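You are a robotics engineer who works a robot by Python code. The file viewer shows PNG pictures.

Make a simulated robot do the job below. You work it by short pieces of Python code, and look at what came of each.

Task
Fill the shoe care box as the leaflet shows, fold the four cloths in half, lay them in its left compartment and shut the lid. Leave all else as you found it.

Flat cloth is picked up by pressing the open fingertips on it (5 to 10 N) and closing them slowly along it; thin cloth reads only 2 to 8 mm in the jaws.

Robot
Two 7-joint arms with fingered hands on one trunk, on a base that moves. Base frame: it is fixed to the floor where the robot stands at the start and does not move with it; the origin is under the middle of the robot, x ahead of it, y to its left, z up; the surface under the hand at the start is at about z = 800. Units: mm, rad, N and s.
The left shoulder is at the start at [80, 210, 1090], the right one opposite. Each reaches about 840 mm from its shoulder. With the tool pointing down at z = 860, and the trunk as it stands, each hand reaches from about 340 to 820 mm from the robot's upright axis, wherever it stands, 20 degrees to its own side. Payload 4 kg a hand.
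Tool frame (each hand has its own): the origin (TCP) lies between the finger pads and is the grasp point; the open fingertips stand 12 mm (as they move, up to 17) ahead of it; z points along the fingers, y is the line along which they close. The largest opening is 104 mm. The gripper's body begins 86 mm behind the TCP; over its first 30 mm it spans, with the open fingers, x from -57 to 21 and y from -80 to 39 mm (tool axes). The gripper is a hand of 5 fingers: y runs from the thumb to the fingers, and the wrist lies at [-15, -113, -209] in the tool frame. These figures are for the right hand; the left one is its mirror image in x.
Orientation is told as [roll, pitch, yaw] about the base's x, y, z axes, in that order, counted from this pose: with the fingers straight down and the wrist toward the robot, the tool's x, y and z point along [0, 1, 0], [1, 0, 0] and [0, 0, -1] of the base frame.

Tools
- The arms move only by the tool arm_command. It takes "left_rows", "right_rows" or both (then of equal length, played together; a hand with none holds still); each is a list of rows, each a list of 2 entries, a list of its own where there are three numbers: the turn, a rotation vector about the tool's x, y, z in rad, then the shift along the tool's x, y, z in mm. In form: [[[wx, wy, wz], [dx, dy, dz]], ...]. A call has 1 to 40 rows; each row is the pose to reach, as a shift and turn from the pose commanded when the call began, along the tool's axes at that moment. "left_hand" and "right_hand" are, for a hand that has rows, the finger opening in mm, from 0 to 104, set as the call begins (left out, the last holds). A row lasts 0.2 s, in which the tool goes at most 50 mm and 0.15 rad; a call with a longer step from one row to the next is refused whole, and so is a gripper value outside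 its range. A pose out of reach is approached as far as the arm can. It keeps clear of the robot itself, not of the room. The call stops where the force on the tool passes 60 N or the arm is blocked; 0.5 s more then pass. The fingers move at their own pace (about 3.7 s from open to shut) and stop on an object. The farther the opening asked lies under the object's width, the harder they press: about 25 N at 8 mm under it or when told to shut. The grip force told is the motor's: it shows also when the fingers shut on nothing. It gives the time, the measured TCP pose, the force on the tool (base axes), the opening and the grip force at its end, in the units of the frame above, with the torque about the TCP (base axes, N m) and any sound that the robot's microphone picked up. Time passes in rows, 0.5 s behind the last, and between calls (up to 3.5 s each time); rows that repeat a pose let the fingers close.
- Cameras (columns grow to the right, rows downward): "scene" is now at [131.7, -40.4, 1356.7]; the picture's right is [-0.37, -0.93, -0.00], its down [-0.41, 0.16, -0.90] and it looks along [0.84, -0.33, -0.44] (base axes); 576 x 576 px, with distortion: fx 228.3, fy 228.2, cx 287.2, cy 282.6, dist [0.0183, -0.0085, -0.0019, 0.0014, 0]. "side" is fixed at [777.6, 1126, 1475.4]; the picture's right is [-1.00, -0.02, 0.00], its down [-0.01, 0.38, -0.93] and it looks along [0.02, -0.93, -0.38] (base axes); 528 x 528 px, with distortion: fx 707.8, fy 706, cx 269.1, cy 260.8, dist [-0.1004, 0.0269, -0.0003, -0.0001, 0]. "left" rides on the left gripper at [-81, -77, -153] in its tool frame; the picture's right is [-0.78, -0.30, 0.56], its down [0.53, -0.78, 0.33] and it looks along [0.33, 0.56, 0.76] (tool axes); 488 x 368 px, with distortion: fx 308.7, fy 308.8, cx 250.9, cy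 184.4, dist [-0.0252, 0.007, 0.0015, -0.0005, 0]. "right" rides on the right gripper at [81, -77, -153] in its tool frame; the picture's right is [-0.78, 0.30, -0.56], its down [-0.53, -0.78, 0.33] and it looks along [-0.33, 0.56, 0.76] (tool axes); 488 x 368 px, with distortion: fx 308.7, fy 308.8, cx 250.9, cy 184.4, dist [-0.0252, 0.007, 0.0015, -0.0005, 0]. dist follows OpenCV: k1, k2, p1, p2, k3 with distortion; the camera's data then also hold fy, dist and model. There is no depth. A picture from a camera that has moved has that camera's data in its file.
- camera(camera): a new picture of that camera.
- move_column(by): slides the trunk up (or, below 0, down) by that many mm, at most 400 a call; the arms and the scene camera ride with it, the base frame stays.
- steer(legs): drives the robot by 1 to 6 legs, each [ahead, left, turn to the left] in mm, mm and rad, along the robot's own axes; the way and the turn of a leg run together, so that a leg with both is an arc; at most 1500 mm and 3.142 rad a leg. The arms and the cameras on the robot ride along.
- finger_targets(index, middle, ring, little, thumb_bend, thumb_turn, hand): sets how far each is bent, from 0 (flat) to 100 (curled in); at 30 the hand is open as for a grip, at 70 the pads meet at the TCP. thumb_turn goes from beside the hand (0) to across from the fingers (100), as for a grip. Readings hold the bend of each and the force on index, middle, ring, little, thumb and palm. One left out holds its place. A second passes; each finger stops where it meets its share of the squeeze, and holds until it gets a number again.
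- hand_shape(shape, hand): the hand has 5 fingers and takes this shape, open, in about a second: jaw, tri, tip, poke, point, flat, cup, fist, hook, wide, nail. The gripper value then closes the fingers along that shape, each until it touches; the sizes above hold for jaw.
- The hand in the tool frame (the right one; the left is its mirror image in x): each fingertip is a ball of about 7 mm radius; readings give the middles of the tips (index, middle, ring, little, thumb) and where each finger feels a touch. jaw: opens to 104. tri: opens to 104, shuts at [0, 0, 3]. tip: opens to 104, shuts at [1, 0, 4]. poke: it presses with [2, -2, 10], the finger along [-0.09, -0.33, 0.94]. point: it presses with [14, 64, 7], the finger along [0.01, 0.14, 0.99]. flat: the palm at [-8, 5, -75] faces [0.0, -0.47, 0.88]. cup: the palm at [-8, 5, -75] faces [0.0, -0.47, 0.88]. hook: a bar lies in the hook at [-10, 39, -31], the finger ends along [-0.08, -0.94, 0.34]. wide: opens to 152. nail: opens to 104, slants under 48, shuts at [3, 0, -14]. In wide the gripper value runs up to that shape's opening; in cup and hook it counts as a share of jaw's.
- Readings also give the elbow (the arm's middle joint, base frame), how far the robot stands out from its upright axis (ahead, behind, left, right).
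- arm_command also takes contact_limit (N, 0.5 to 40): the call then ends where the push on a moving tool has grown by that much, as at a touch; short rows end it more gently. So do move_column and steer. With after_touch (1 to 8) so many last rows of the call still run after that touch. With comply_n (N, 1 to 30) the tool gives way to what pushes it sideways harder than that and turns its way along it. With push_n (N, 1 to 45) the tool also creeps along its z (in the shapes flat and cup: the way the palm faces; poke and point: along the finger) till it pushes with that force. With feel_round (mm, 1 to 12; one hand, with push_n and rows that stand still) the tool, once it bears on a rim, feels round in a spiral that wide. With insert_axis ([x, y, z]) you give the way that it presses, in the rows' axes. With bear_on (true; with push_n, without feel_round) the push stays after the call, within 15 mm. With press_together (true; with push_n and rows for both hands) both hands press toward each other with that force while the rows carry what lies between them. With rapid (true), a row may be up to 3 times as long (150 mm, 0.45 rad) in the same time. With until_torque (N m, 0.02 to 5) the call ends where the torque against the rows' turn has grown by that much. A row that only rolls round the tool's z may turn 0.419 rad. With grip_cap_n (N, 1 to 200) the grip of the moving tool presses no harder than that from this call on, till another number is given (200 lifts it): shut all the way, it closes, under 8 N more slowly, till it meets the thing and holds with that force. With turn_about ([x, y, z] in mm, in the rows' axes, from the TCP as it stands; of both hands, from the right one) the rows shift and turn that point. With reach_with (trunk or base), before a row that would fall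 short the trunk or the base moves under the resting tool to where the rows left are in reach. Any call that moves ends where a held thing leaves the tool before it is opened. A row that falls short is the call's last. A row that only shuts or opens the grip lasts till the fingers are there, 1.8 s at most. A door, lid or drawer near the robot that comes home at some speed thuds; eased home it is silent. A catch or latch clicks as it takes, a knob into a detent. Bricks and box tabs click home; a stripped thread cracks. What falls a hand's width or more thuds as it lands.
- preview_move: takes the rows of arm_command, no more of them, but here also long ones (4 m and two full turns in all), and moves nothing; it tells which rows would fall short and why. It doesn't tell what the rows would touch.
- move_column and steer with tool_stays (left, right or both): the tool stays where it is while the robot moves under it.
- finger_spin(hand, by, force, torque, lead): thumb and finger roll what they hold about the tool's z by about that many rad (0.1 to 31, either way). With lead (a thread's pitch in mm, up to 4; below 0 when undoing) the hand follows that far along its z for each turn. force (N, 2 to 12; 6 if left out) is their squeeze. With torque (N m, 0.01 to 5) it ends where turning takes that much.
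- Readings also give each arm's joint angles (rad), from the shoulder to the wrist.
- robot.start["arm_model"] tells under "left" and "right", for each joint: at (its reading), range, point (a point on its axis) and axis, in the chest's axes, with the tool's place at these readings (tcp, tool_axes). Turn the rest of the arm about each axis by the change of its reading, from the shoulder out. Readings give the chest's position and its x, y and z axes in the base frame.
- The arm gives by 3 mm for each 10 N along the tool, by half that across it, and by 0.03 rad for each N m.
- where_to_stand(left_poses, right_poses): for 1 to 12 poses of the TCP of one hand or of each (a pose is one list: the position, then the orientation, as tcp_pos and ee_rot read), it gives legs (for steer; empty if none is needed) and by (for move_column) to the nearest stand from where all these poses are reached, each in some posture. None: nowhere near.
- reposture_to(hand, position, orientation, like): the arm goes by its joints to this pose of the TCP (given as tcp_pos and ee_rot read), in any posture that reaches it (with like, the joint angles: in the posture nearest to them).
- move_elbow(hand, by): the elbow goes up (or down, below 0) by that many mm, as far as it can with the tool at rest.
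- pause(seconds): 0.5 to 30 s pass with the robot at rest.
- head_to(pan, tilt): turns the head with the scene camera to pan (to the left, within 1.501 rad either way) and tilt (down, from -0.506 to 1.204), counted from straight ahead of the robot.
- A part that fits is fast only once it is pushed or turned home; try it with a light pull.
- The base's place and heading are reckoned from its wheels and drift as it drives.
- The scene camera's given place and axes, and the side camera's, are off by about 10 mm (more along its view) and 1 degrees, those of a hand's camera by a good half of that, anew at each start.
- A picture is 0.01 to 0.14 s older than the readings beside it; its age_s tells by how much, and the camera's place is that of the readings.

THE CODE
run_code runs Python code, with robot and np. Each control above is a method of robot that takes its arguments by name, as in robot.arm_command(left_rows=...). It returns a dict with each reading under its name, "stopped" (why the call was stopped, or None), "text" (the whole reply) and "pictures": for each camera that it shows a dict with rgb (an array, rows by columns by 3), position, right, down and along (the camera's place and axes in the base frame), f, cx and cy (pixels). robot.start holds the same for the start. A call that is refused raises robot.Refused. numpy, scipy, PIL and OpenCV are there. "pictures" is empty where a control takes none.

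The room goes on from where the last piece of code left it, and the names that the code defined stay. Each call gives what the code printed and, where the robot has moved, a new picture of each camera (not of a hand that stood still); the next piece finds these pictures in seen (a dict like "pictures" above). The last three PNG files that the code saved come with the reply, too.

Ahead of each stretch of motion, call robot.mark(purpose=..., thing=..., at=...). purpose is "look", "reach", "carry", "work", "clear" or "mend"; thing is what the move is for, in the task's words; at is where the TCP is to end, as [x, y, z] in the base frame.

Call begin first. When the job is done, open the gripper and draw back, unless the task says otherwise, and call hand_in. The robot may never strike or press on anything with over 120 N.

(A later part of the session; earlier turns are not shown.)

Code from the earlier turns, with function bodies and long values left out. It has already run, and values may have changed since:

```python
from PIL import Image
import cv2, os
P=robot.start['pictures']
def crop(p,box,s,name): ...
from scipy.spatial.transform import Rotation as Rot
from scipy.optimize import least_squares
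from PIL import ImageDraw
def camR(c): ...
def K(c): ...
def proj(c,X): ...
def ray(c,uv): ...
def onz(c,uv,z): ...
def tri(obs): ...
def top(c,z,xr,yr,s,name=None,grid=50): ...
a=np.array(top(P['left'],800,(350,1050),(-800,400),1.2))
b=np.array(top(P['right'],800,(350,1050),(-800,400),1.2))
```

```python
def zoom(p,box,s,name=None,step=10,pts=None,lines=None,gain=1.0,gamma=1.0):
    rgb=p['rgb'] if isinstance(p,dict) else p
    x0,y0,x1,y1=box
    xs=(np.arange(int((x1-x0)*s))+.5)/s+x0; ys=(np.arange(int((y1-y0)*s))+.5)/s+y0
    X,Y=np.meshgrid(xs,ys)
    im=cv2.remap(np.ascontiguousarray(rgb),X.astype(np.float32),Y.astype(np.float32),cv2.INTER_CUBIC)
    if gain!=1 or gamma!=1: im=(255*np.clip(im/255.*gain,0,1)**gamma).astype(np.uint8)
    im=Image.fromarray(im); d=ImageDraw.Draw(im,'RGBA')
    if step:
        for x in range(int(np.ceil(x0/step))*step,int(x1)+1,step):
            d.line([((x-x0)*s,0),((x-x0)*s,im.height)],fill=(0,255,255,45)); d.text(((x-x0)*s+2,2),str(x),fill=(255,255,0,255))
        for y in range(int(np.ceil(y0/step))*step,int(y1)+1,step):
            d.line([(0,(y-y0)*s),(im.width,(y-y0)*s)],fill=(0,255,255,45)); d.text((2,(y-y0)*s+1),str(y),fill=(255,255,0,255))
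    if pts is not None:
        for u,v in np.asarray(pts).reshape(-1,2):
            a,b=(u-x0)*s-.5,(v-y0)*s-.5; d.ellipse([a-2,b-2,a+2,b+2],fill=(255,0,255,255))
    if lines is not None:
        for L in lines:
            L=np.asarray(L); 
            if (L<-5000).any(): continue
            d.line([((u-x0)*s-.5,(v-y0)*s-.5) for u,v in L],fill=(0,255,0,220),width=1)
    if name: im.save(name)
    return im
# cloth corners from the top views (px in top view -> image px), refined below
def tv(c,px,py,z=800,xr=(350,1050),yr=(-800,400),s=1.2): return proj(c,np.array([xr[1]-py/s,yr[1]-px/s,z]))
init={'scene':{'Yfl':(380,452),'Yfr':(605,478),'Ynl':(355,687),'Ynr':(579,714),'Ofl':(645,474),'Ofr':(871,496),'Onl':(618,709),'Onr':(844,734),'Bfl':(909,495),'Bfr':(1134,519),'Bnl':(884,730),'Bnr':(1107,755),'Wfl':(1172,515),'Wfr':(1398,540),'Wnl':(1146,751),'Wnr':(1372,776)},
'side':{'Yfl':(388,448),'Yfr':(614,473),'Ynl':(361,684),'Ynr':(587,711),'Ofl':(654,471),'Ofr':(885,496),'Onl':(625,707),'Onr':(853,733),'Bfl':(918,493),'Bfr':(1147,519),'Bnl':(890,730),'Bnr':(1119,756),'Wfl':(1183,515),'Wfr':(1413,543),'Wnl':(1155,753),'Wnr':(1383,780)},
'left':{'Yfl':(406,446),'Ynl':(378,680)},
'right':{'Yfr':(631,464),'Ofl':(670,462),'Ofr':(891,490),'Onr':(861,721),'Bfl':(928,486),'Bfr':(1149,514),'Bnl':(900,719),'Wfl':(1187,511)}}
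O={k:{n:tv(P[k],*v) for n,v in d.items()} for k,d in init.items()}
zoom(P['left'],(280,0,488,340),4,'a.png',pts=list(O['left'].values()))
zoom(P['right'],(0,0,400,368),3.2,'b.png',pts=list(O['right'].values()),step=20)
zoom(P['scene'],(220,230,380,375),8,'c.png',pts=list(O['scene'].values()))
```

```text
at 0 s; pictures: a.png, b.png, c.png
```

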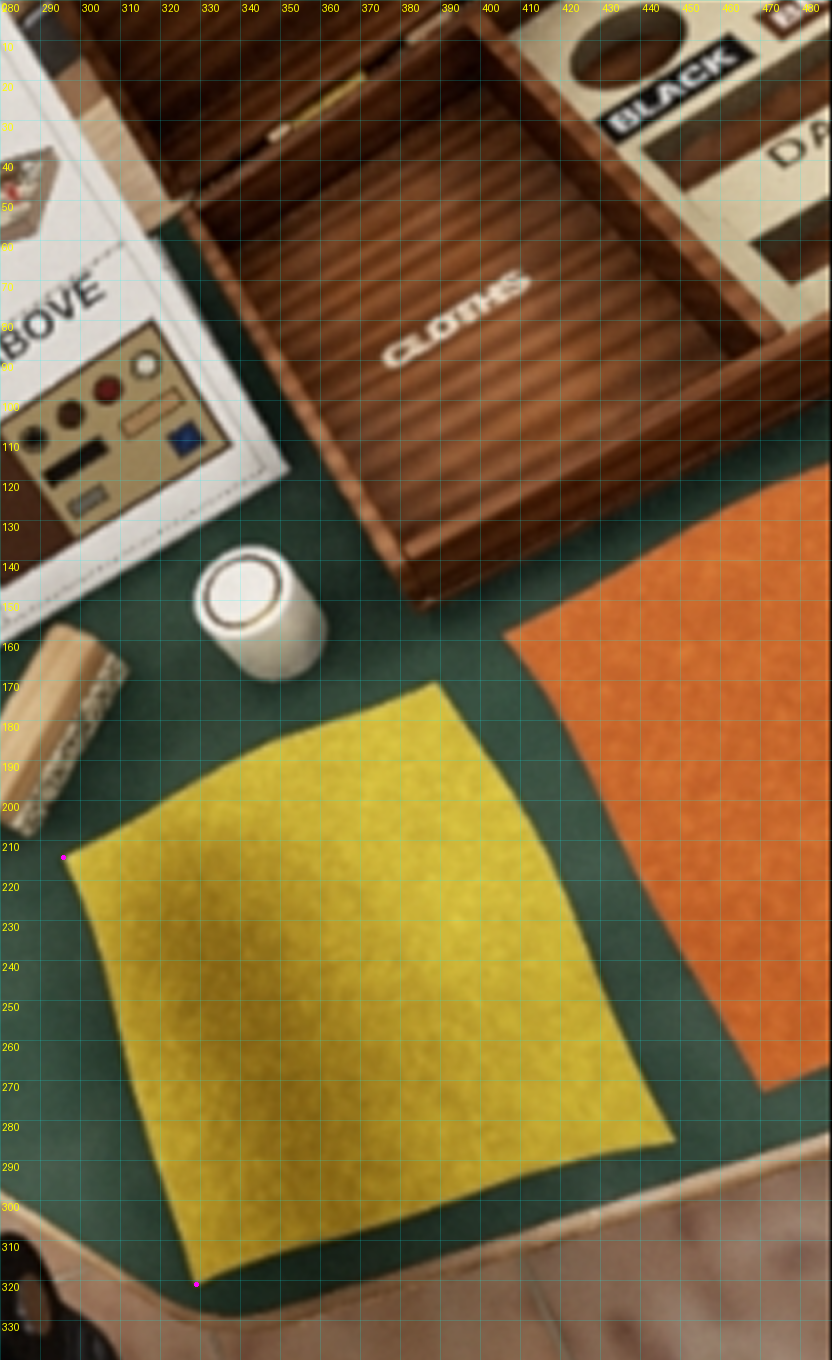

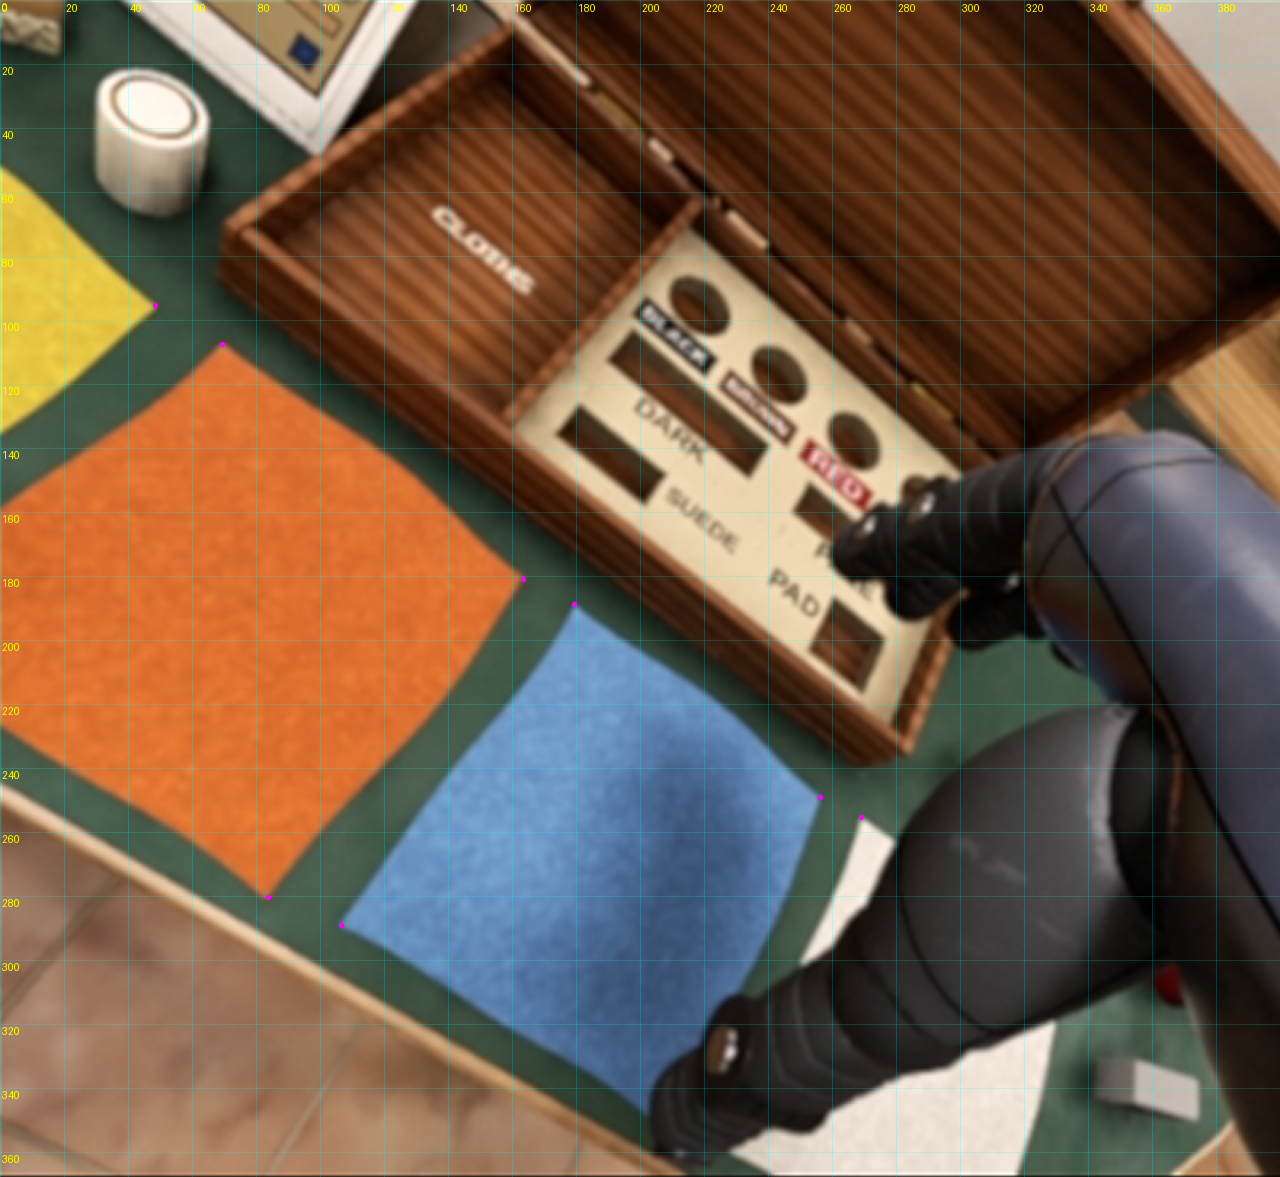

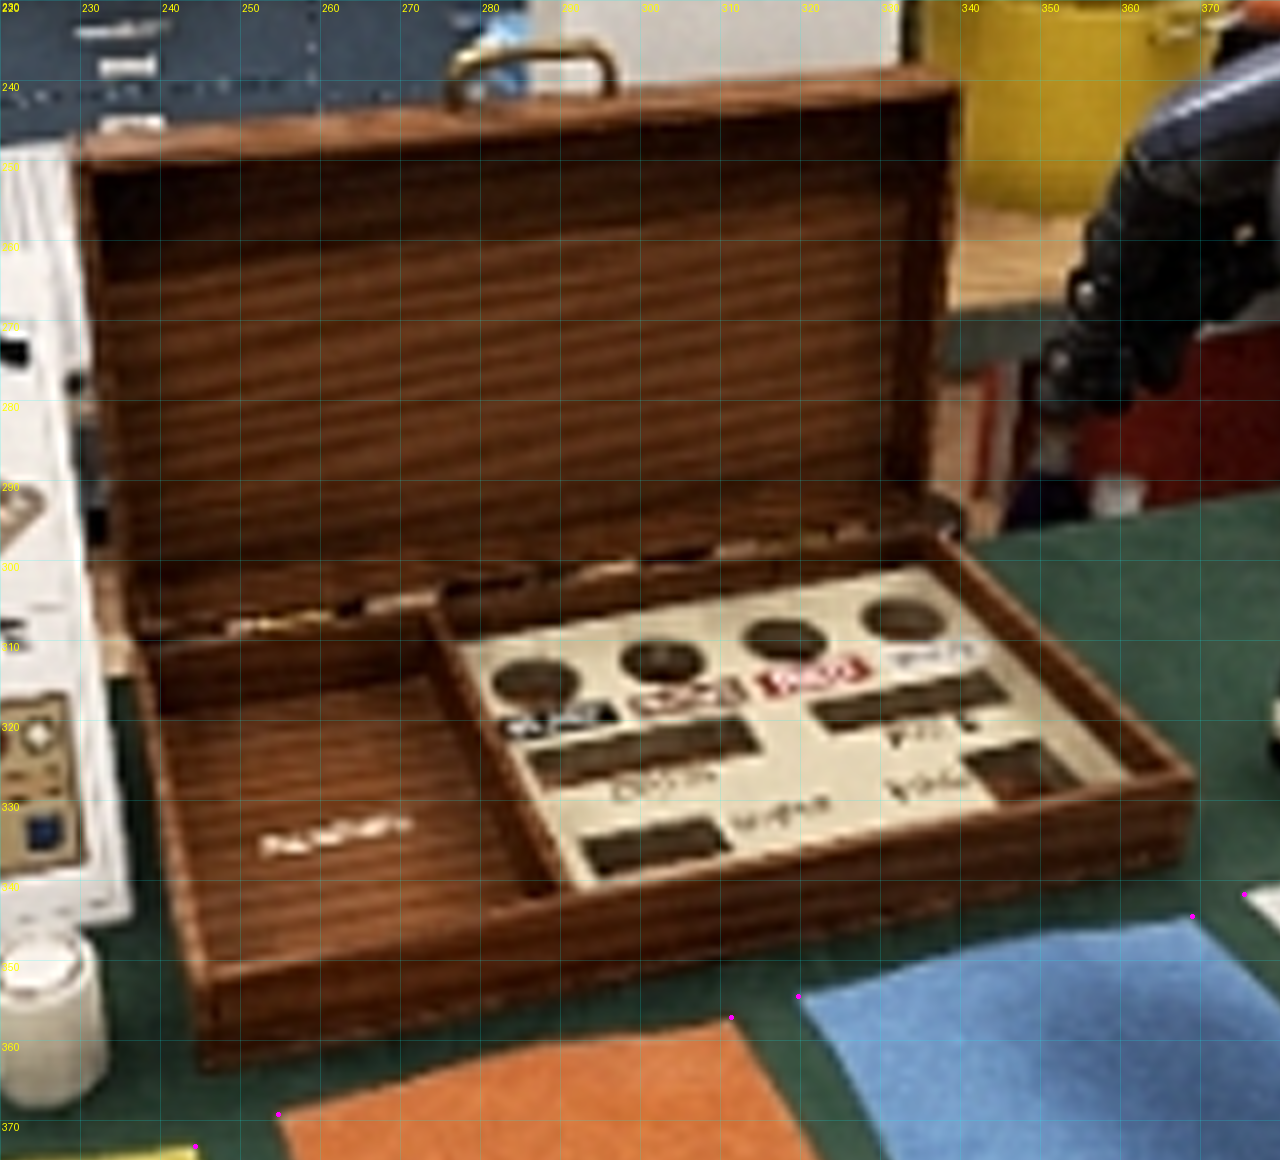

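```python
def Z(x0,y0,s,d,off=0): return {k:np.array([x0+(v[0]+.5)/s+off,y0+(v[1]+.5)/s+off]) for k,v in d.items()}
O['left'].update(Z(280,0,4,{'Yfr':(437,681),'Ynr':(677,1141),'Ofl':(502,634),'Onl':(763,1093),'hK':(629,43),'Dfl':(641,147),'Dnl':(684,192),'Sfl':(749,242),'Snl':(791,286),'jW':(242,591),'Lbr':(291,468),'Lw':(146,364),'Lb':(186,439)}))
O['right'].update(Z(0,0,3.2,{'hK':(700,306),'hB':(779,376),'hR':(854,441),'Dfl':(635,329),'Dnl':(608,361),'Dfr':(769,447),'Dnr':(752,478),'Sfl':(579,404),'Snl':(556,434),'Sfr':(665,474),'Snr':(647,504),'Pfl':(837,598),'Pnl':(811,646),'Pfr':(885,639),'Pnr':(863,692),'Afl':(811,482),'Anl':(793,511),'jW':(154,106),'Lbr':(316,155),'Lb':(304,50),'Xnr':(908,753),'Xnl':(225,225)}))
O['scene'].update(Z(220,230,8,{'hK':(536,682),'hB':(662,661),'hR':(785,640),'hW':(903,621),'Dfl':(526,753),'Dfr':(746,716),'Dnr':(763,750),'Dnl':(541,790),'Afl':(806,706),'Afr':(991,672),'Anr':(1011,702),'Anl':(825,735),'Sfl':(579,840),'Sfr':(716,816),'Snr':(734,853),'Snl':(595,878),'Pfl':(961,754),'Pfr':(1038,739),'Xnr':(1194,776),'Xnl':(199,972),'Lbr':(133,916),'Lw':(39,735),'Lb':(45,832),'jW':(38,962),'Xfr':(950,532)}))
O['scene'].update(Z(220,230,4.5,{'jK':(750,380),'jB':(853,318),'jR':(955,362)},-.5))
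O['side'].update(Z(200,180,5,{'hW':(286,349),'hR':(268,401),'hB':(249,456),'Afr':(398,340),'Anr':(459,343),'Anl':(445,419),'Afl':(381,416),'Pfr':(518,350),'Pnr':(612,354),'Pnl':(612,386),'Pfl':(515,383),'Dfr':(367,445),'Dnr':(441,448),'Sfr':(513,489),'Snr':(577,491),'Xnr':(673,290),'Xfr':(188,270),'Xnl':(648,688),'jW':(575,742),'Lbr':(376,795),'jK':(586,212),'jB':(488,113),'jR':(652,107)},-.5))
VIEWS=[dict(kind=k,cam=P[k],ep=0,obs=O[k],name=k+'0') for k in ['scene','side','left','right']]
CAL={k:np.zeros(6) for k in ['scene','side','left','right']}; EP={0:np.zeros(3)}; EPC={0:np.zeros(2)}; PT={}
def epT(e,v=None):
    v=EP[e] if v is None else v
    R=Rot.from_rotvec([0,0,v[2]]).as_matrix(); c=np.array([*EPC[e],0.])
    return R,c-R@c+np.array([v[0],v[1],0])     # world = R*told + t
def fix(c,kind,e,cal=None,ev=None):
    cal=CAL[kind] if cal is None else cal
    R=camR(c); pos=c['position']+R.T@cal[:3]; R2=Rot.from_rotvec(cal[3:]).as_matrix()@R
    if kind!='side':
        Re,t=epT(e,ev); pos=Re@pos+t; R2=R2@Re.T
    d=dict(c); d.update(position=pos,right=R2[0],down=R2[1],along=R2[2]); return d
def vc(v): return fix(v['cam'],v['kind'],v['ep'])
KNOWN=[]   # (view, told 3D point, pixel, sigma)
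ZP={}      # prior heights
def BA(verbose=True):
    names=sorted({n for v in VIEWS for n in v['obs']})
    cnt={n:sum(n in v['obs'] for v in VIEWS) for n in names}
    names=[n for n in names if cnt[n]>=2]
    for n in names:
        if n not in PT: PT[n]=tri([(vc(v),v['obs'][n]) for v in VIEWS if n in v['obs']])[0]
    kinds=list(CAL); eps=[e for e in EP if e!=0]; idx={n:i for i,n in enumerate(names)}
    x0=np.concatenate([CAL[k] for k in kinds]+[EP[e] for e in eps]+[PT[n] for n in names])
    sg={'scene':[6,6,10,.012,.012,.012],'side':[6,6,10,.012,.012,.012],'left':[4,4,6,.008,.008,.008],'right':[4,4,6,.008,.008,.008]}
    cl=[idx[n] for n in names if n[0] in 'YOBW' and len(n)==3]
    ins=[idx[n] for n in names if n[0] in 'hDASP']; rim=[idx[n] for n in names if n[0]=='X']
    def un(x):
        cal={k:x[6*i:6*i+6] for i,k in enumerate(kinds)}; o=6*len(kinds)
        ev={e:x[o+3*i:o+3*i+3] for i,e in enumerate(eps)}; ev[0]=np.zeros(3); o+=3*len(eps)
        return cal,ev,x[o:].reshape(-1,3)
    def f(x,rep=False):
        cal,ev,X=un(x); r=[]
        for v in VIEWS:
            ns=[n for n in v['obs'] if n in idx]
            if not ns: continue
            c=fix(v['cam'],v['kind'],v['ep'],cal[v['kind']],ev[v['ep']])
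            e=proj(c,X[[idx[n] for n in ns]])-np.array([v['obs'][n] for n in ns])
            if rep: print(v['name'],len(ns),'rms %.2f'%np.sqrt((e**2).mean()),[(n,np.round(q,1).tolist()) for n,q in zip(ns,e) if np.abs(q).max()>1.2])
            r.append(e.ravel()/v.get('sig',.5))
        for v,Xk,uv,s in KNOWN:
            c=fix(v['cam'],v['kind'],v['ep'],cal[v['kind']],ev[v['ep']]); Re,t=epT(v['ep'],ev[v['ep']])
            e=proj(c,Re@Xk+t)-uv
            if rep: print('known',v['name'],e)
            r.append(e/s)
        for k in kinds: r.append(cal[k]/np.array(sg[k]))
        for e in eps: r.append(ev[e]/np.array([30,30,.05]))
        for g,s in ((cl,.5),(ins,.2),(rim,.5)):
            if g: r.append((X[g,2]-X[g,2].mean())/s)
        if 'cloth' in ZP: r.append(np.array([(X[cl,2].mean()-ZP['cloth'][0])/ZP['cloth'][1]]))
        return np.concatenate(r)
    s=least_squares(f,x0,x_scale='jac',loss='soft_l1',f_scale=2.0)
    cal,ev,X=un(s.x); CAL.update({k:v.copy() for k,v in cal.items()}); EP.update({k:v.copy() for k,v in ev.items()})
    for n in names: PT[n]=X[idx[n]].copy()
    if verbose:
        f(s.x,True)
        for k in kinds: print(k,CAL[k][:3],np.round(np.degrees(CAL[k][3:]),2).tolist())
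        for e in eps: print('ep',e,EP[e][:2],round(np.degrees(EP[e][2]),2))
    return s
ZP['cloth']=(802,5)
s=BA()
for n in sorted(PT): print(n,PT[n])
```

```text
scene0 44 rms 0.32 [('Xnl', [-0.1, 1.6])]
side0 39 rms 0.29 [('Pnl', [-1.5, 0.0])]
left0 15 rms 0.25 []
right0 30 rms 0.27 []
scene [5.3 2.9 9.1] [-0.6, -0.39, -0.11]
side [-2.9 -1.1  7.6] [0.04, 0.17, -0.02]
left [-2.9 -0.4 -2.4] [-0.07, 0.42, -0.01]
right [-0.9 -0.4 -8.2] [-0.3, -0.1, 0.42]
Afl [ 803.5 -463.7  824.2]
Afr [ 795.9 -567.5  824.2]
Anl [ 773.8 -459.7  824.2]
Anr [ 765.6 -560.5  824.2]
Bfl [ 647.3 -371.5  797.3]
Bfr [ 625.9 -560.1  797.3]
Bnl [ 449.4 -349.   797.2]
Bnr [ 428.5 -536.7  797.3]
Dfl [ 818.3 -315.8  824.2]
Dfr [ 807.8 -428.2  824.1]
Dnl [ 785.  -312.6  824.2]
Dnr [ 775.6 -425.3  824.2]
Lb [823.1 -89.2 838.3]
Lbr [ 799.1 -120.   802.2]
Lw [844.8 -94.  874.3]
Ofl [ 665.8 -151.7  797.3]
Ofr [ 644.5 -340.2  797.5]
Onl [ 467.9 -127.7  797.2]
Onr [ 447.2 -316.   797.3]
Pfl [ 737.8 -510.8  824.2]
Pfr [ 734.3 -553.8  824.2]
Pnl [ 693.7 -505.1  824.2]
Pnr [ 688.7 -549.9  824.2]
Sfl [ 745.5 -312.9  824.2]
Sfr [ 740.2 -376.7  824.2]
Snl [ 718.1 -310.6  824.2]
Snr [ 712.9 -375.   824.2]
Wfl [ 628.9 -592.3  797.2]
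Wfr [ 606.9 -782.7  797.3]
Wnl [ 431.1 -568.5  797.3]
Wnr [ 409.2 -758.1  797.3]
Xfr [ 905.3 -610.7  846.3]
Xnl [ 693.5 -129.9  846.6]
Xnr [ 656.6 -579.7  846.7]
Yfl [683.9  69.2 797.3]
Yfr [ 663.4 -118.9  797.2]
Ynl [486.7  91.6 797.3]
Ynr [464.7 -95.4 797.3]
hB [ 864.5 -412.7  824.2]
hK [ 871.  -344.3  824.2]
hR [ 858.9 -481.9  824.2]
hW [ 853.1 -551.6  824.2]
jB [ 746.9 -866.7  851.5]
jK [ 696.5 -692.6  851.2]
jR [ 650.4 -881.3  852.3]
jW [723.7 -73.8 850.9]
at 0 s; pictures: none, as the robot has not moved
```

```python
print(len(PT))
C={v['name']:vc(v) for v in VIEWS}
zoom(P['side'],(230,190,380,245),9,'a.png',gamma=.8)
zoom(P['side'],(270,315,360,450),9,'b.png',gamma=.6)
zoom(P['scene'],(110,335,245,410),10,'c.png',gamma=.6)
```

```text
46
at 0 s; pictures: a.png, b.png, c.png
```

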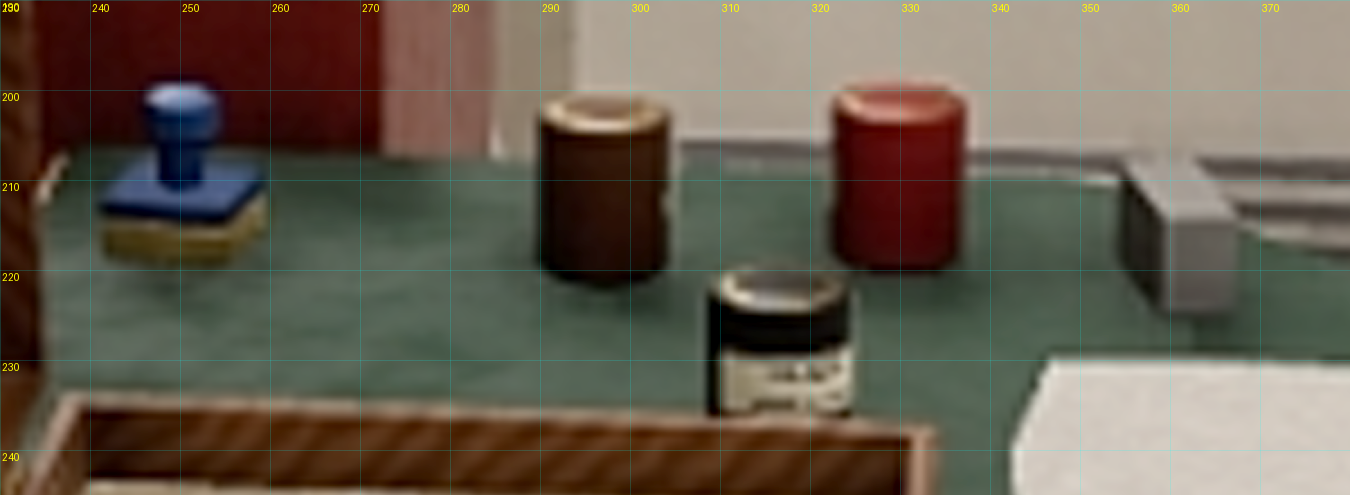

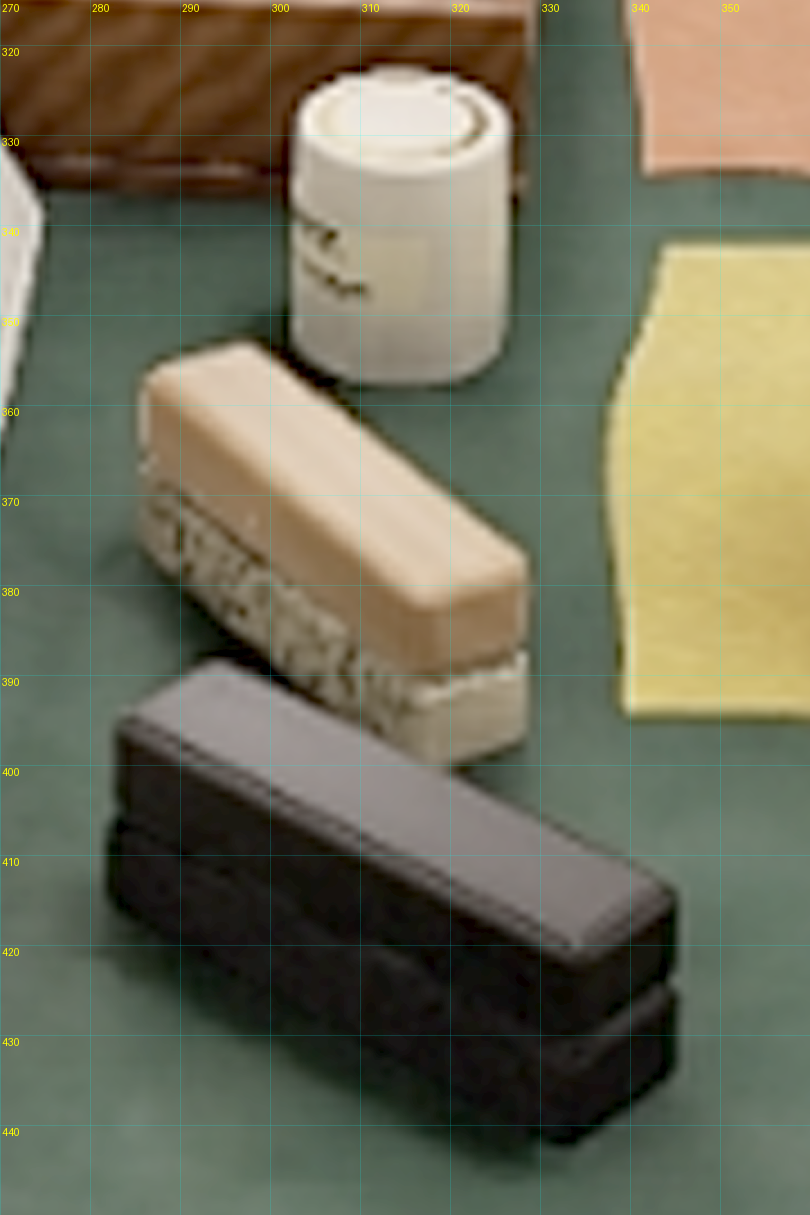

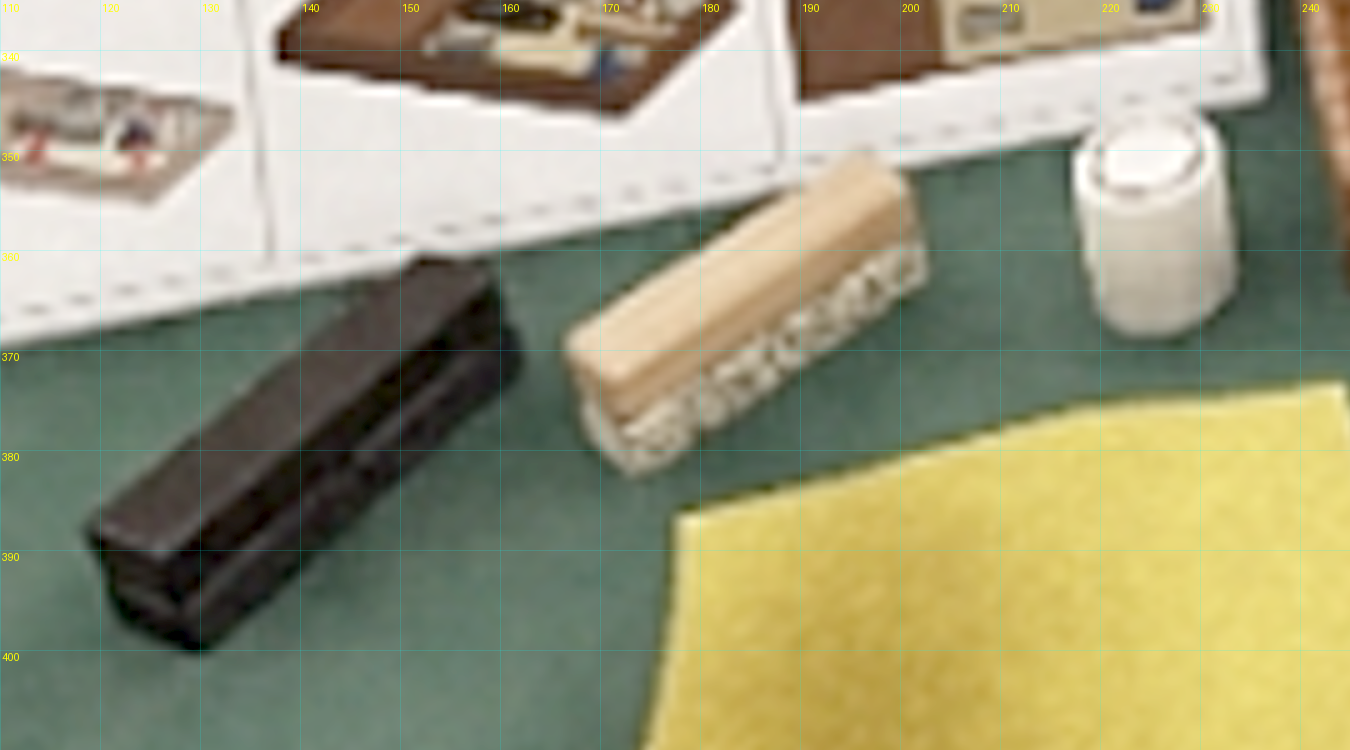

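```python
zoom(P['left'],(220,125,375,255),8,'a.png',gamma=.6)
zoom(P['scene'],(370,280,470,350),12,'b.png',gamma=.8)
zoom(P['side'],(150,125,290,275),8,'c.png',gamma=.7)
```

```text
at 0 s; pictures: a.png, b.png, c.png
```

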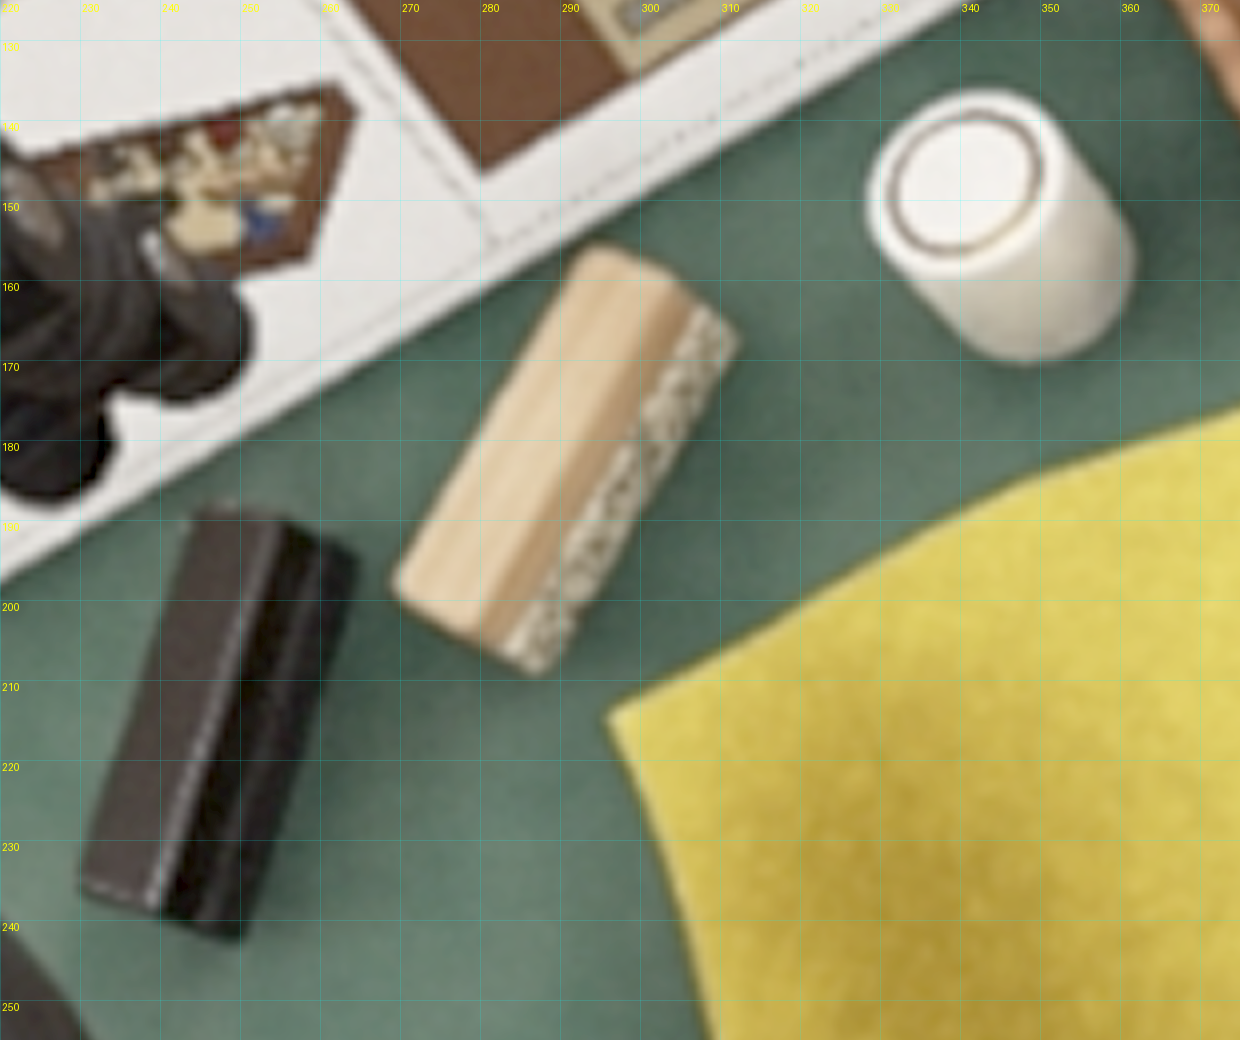

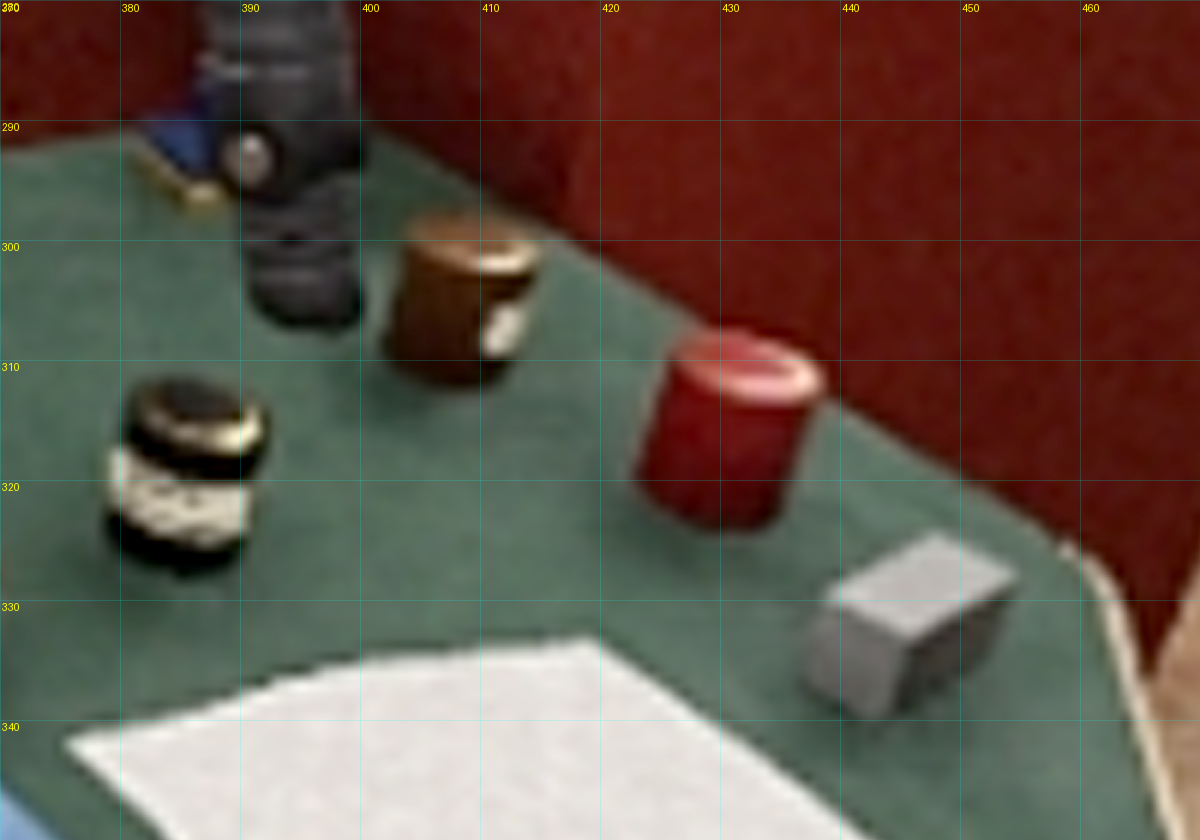

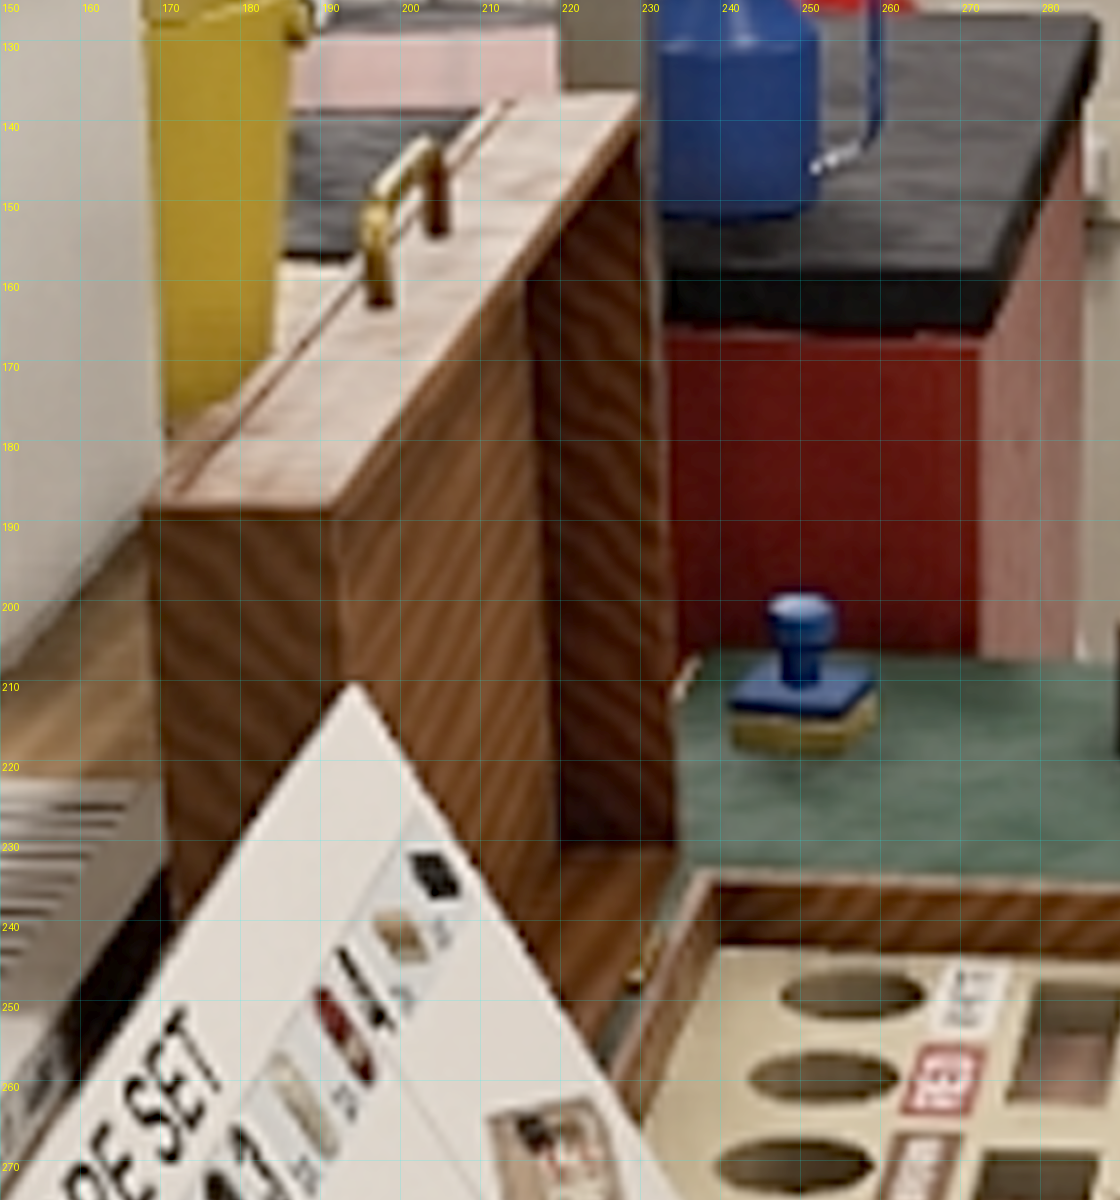

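```python
from scipy.ndimage import map_coordinates
from scipy.spatial import ConvexHull
ZT=795.5
def cuboid(x,y,z0,yaw,w,l,h):  # w along local x, l along local y
    R=Rot.from_rotvec([0,0,yaw]).as_matrix()
    return np.array([[a*w/2,b*l/2,c*h] for c in (0,1) for a,b in ((1,1),(1,-1),(-1,-1),(-1,1))])@R.T+[x,y,z0]
def cub_lines(c,V): 
    q=proj(c,V); return [q[[0,1,2,3,0]],q[[4,5,6,7,4]]]+[q[[i,i+4]] for i in range(4)]
def circ(x,y,z,r,n=48): 
    a=np.linspace(0,2*np.pi,n+1); return np.stack([x+r*np.cos(a),y+r*np.sin(a),np.full_like(a,z)],1)
def hull_dist(q,pts):
    H=ConvexHull(q); return (np.asarray(pts)@H.equations[:,:2].T+H.equations[:,2]).max(1)
def ZZ(x0,y0,s,l): return np.array([[x0+(a+.5)/s,y0+(b+.5)/s] for a,b in l])
def fit_sil(model,p0,data,prior=None):
    def f(p):
        V=model(p); r=[hull_dist(proj(c,V),pts) for c,pts in data]
        if prior is not None: r.append((p-np.array(p0))/np.array(prior))
        return np.concatenate(r)
    s=least_squares(f,p0,x_scale='jac',loss='soft_l1',f_scale=.7); return s.x,np.sqrt((s.fun**2).mean())
cyl=lambda p: np.vstack([circ(p[0],p[1],ZT,p[2]/2),circ(p[0],p[1],ZT+p[3]-1,p[2]/2),circ(p[0],p[1],ZT+p[3],p[2]/2-1)])
print('white',fit_sil(cyl,[723,-74,42,55],[(C['left0'],ZZ(220,125,8,[(985,88),(866,200),(915,290),(1030,366),(1137,255),(1090,170),(905,120),(1105,335)])),(C['side0'],ZZ(270,315,9,[(291,220),(510,230),(400,385),(400,67),(289,320),(508,320)])),(C['scene0'],ZZ(110,335,10,[(1080,230),(1232,220),(1160,338)]))]))
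cb=lambda p: cuboid(p[0],p[1],ZT,p[2],p[3],p[4],p[5])
pA=fit_sil(cb,[738,38,.5,28,100,38],[(C['left0'],ZZ(220,125,8,[(540,310),(440,490),(430,617),(490,652),(590,590),(700,410),(710,305),(630,252)])),(C['side0'],ZZ(270,315,9,[(200,351),(330,398),(480,516),(529,620),(529,710),(480,757),(220,620),(138,450),(138,510)])),(C['scene0'],ZZ(110,335,10,[(620,295),(780,198),(900,175),(920,235),(880,318),(720,430),(610,458),(573,390)]))])
pD=fit_sil(cb,[730,163,.8,30,110,40],[(C['left0'],ZZ(220,125,8,[(170,595),(105,800),(130,912),(205,936),(280,830),(340,640),(320,533),(240,506)])),(C['side0'],ZZ(270,315,9,[(170,682),(330,710),(600,846),(680,950),(680,1030),(620,1110),(440,1083),(200,960),(110,780)])),(C['scene0'],ZZ(110,335,10,[(150,465),(340,315),(455,257),(505,310),(460,430),(280,590),(150,640),(100,575)]))])
print('pale',pA,np.degrees(pA[0][2]));print('dark',pD,np.degrees(pD[0][2]))
pS=fit_sil(cb,[545,-880,-.4,22,60,30],[(C['side0'],ZZ(230,190,9,[(1160,158),(1215,185),(1237,265),(1200,313),(1140,280),(1121,205)])),(C['scene0'],ZZ(370,280,12,[(880,563),(975,553),(1008,610),(935,683),(835,698),(815,630)])),(C['right0'],ZZ(0,0,3.2,[(1115,1057),(1170,1066),(1199,1098),(1168,1111),(1115,1100),(1095,1078)]))])
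print('suede',pS,np.degrees(pS[0][2]))
print('pad',onz(C['side0'],ZZ(230,190,9,[(181,98)])[0],ZT+50),onz(C['side0'],ZZ(230,190,9,[(102,257)])[0],ZT),onz(C['side0'],ZZ(230,190,9,[(222,265)])[0],ZT),onz(C['scene0'],ZZ(370,280,12,[(195,218)])[0],ZT))
L={'TLf':[('side0',ZZ(150,125,8,[(333,510)])[0]),('scene0',ZZ(220,230,8,[(80,165)])[0])],'TRf':[('side0',ZZ(150,125,8,[(640,92)])[0]),('scene0',ZZ(220,230,8,[(960,88)])[0])],
'hL':[('side0',ZZ(150,125,8,[(375,212)])[0]),('scene0',ZZ(220,230,8,[(460,62)])[0])],'hR':[('side0',ZZ(150,125,8,[(430,145)])[0]),('scene0',ZZ(220,230,8,[(603,48)])[0])],
'hLb':[('side0',ZZ(150,125,8,[(380,305)])[0]),('scene0',ZZ(220,230,8,[(456,113)])[0])],'hRb':[('side0',ZZ(150,125,8,[(437,235)])[0]),('scene0',ZZ(220,230,8,[(611,98)])[0])],
'leafTR':[('side0',ZZ(150,125,8,[(353,682)])[0]),('scene0',np.array([228,248.3]))]}
for k,o in L.items(): print(k,tri([(C[a],b) for a,b in o]))
for n in ['hK','hB','hR']:
    pass
zoom(P['right'],(165,70,300,230),8,'a.png',lines=[proj(C['right0'],circ(*PT[n],22)) for n in ['hK','hB','hR','hW']])
```

```text
white (array([723.8, -73.5,  45.6,  56. ]), np.float64(0.5138168465826688))
pale (array([741.5,  45.8,   0.5,  26.4, 100.5,  42.4]), np.float64(0.3448851159478709)) 31.23193859625479
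dark (array([733.2, 161.6,   0.8,  28.6, 108.3,  40.9]), np.float64(0.3547752732961354)) 48.27050136273744
suede (array([ 558.3, -872.8,   -0.5,   41.6,   70.5,   20.7]), np.float64(2.377335422555395)) -30.236816803602498
pad [ 886.5 -896.7  845.5] [ 912.4 -879.7  795.5] [ 872.3 -872.2  795.5] [ 871.4 -870.4  795.5]
TLf (array([ 956.7, -153.8, 1099.3]), [array([0.1, 0.5]), array([ 0. , -0.3])])
TRf (array([ 918. , -598.2, 1101.5]), [array([0.2, 1. ]), array([ 0.1, -0.6])])
hL (array([ 968.4, -341.9, 1126.1]), [array([0.1, 0.4]), array([ 0. , -0.2])])
hR (array([ 961.9, -415.2, 1127.7]), [array([0.1, 0.4]), array([ 0. , -0.2])])
hLb (array([ 967.5, -339. , 1101.4]), [array([0.1, 0.5]), array([ 0. , -0.3])])
hRb (array([ 961.4, -419.8, 1101.6]), [array([0. , 0.2]), array([ 0. , -0.1])])
leafTR (array([ 956.9, -141.8, 1085. ]), [array([ -3. , -11.8]), array([-0.8,  6.2])])
at 0 s; pictures: a.png
```

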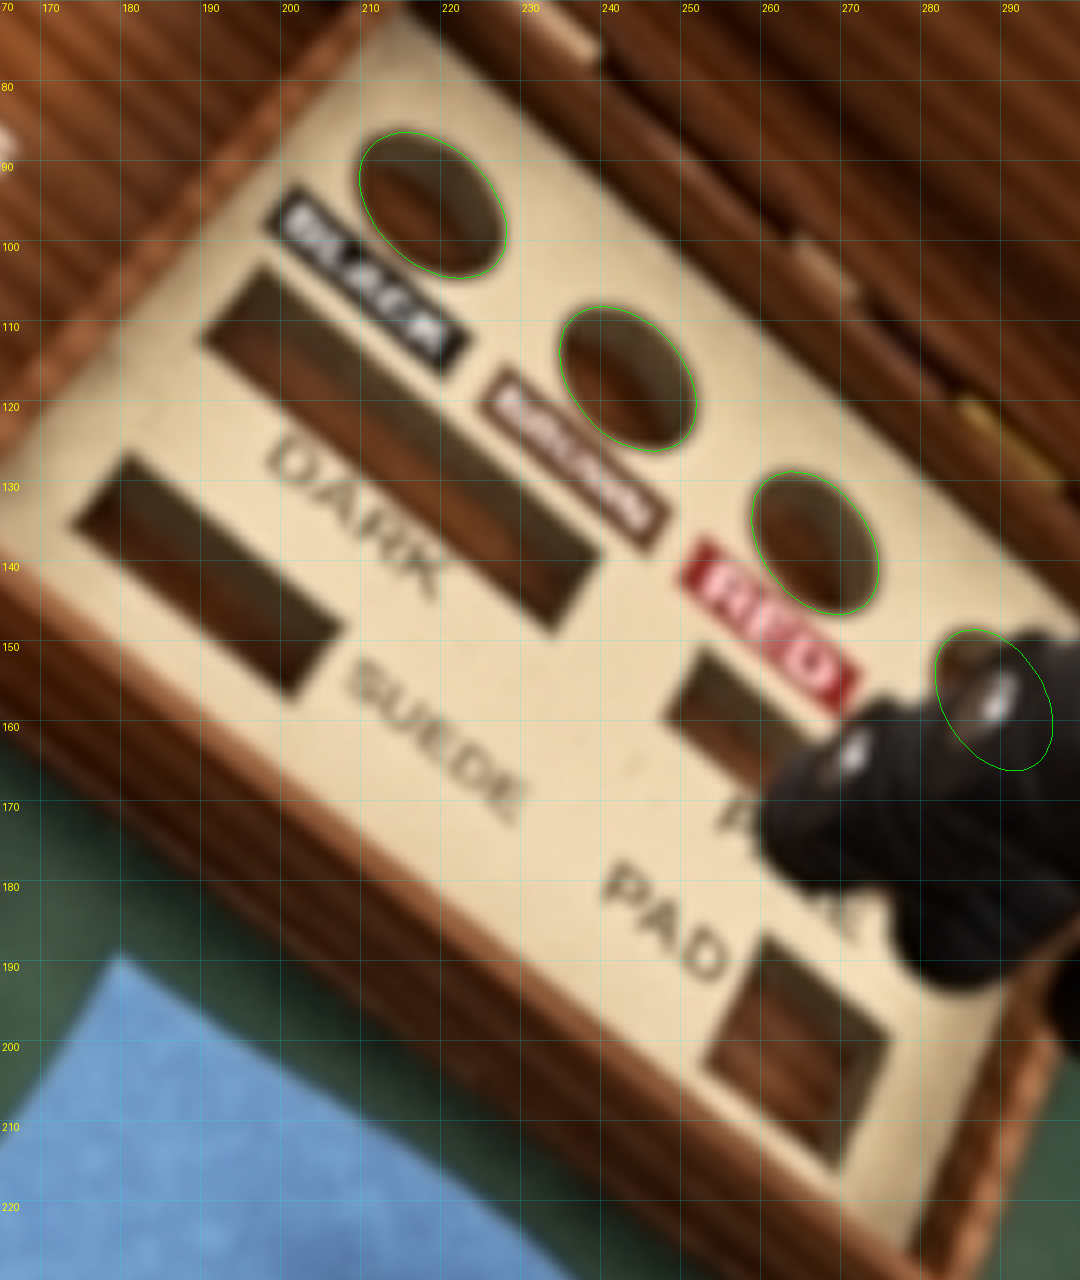

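```python
AM=robot.start['arm_model']
R0=np.array([[0,1,0],[1,0,0],[0,0,-1.]]).T
def Rof(rpy): return Rot.from_euler('xyz',rpy).as_matrix()@R0
def rpyof(R): return Rot.from_matrix(R@R0.T).as_euler('xyz')
def fk(h,q,full=False):
    m=AM[h]; R=np.eye(3); t=np.zeros(3); pts=[];axs=[]
    for i in range(7):
        a=np.array(m['axis'][i]); a/=np.linalg.norm(a); p=np.array(m['point'][i])
        pts.append(R@p+t); axs.append(R@a)
        Ri=Rot.from_rotvec(a*(q[i]-m['at'][i])).as_matrix()
        t=t+R@(p-Ri@p); R=R@Ri
    pos=R@np.array(m['tcp'])+t; Rt=R@np.array(m['tool_axes']).T
    return (pos,Rt,np.array(pts),np.array(axs)) if full else (pos,Rt)
def ik(h,pos,R,chest,q0,hd=0.):
    Rc=Rot.from_rotvec([0,0,hd]).as_matrix(); p=Rc.T@(np.array(pos)-chest); Rr=Rc.T@R
    rg=np.array(AM[h]['range']); mid=rg.mean(1); half=(rg[:,1]-rg[:,0])/2
    def f(q):
        a,b=fk(h,q); return np.concatenate([a-p,200*Rot.from_matrix(b@Rr.T).as_rotvec(),1.0*((q-mid)/half)**3,.3*(q-q0)])
    s=least_squares(f,np.clip(q0,rg[:,0]+.01,rg[:,1]-.01),bounds=(rg[:,0],rg[:,1]))
    return s.x,np.linalg.norm(s.fun[:6])
for h in ('left','right'):
    p,Rt,pts,axs=fk(h,AM[h]['at'],True); print(h,np.linalg.norm(pts[1]-pts[3]),np.linalg.norm(pts[3]-pts[5]), Rt.T@(pts[5]-p))
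    q=np.array(AM[h]['at']);q[3]=.035; print('max',np.linalg.norm(fk(h,q,True)[2][5]-pts[1]))
by=-4.8*np.pi/180
RP=[[696,-692,840,0,0,-.1],[747,-867,840,0,0,-.3],[650,-881,840,0,0,-.3],[871,-344,850,0,0,by+.3],[864,-413,850,0,0,by+.2],[859,-482,850,0,0,by],[887,-897,835,0,0,-.3],[558,-873,815,0,0,-.4],[729,-344,830,0,0,by],[713,-530,840,0,0,by]]
LP=[[724,-74,840,0,0,0],[741,46,825,0,0,.55],[733,162,825,0,0,.84],[853,-552,850,0,0,by-.3],[785,-513,835,0,0,by],[796,-370,835,0,0,by]]
print(robot.where_to_stand(left_poses=LP,right_poses=RP)['text'])
print(robot.where_to_stand(right_poses=RP)['text'])
print(robot.where_to_stand(left_poses=LP)['text'])
```

```text
left 300.66167032064465 300.62220476870965 [  15.  -113.4 -209.2]
max 599.1628809356284
right 300.65676443413014 300.7009644148153 [ -15.1 -113.5 -209.3]
max 599.2324189281193
legs: [[300.0, -450.0, 0.0]]
by: 0.0
legs: [[300.0, -375.0, 0.0]]
by: 0.0
legs: [[375.0, -375.0, 0.0]]
by: 0.0
at 0 s; pictures: scene, side
```

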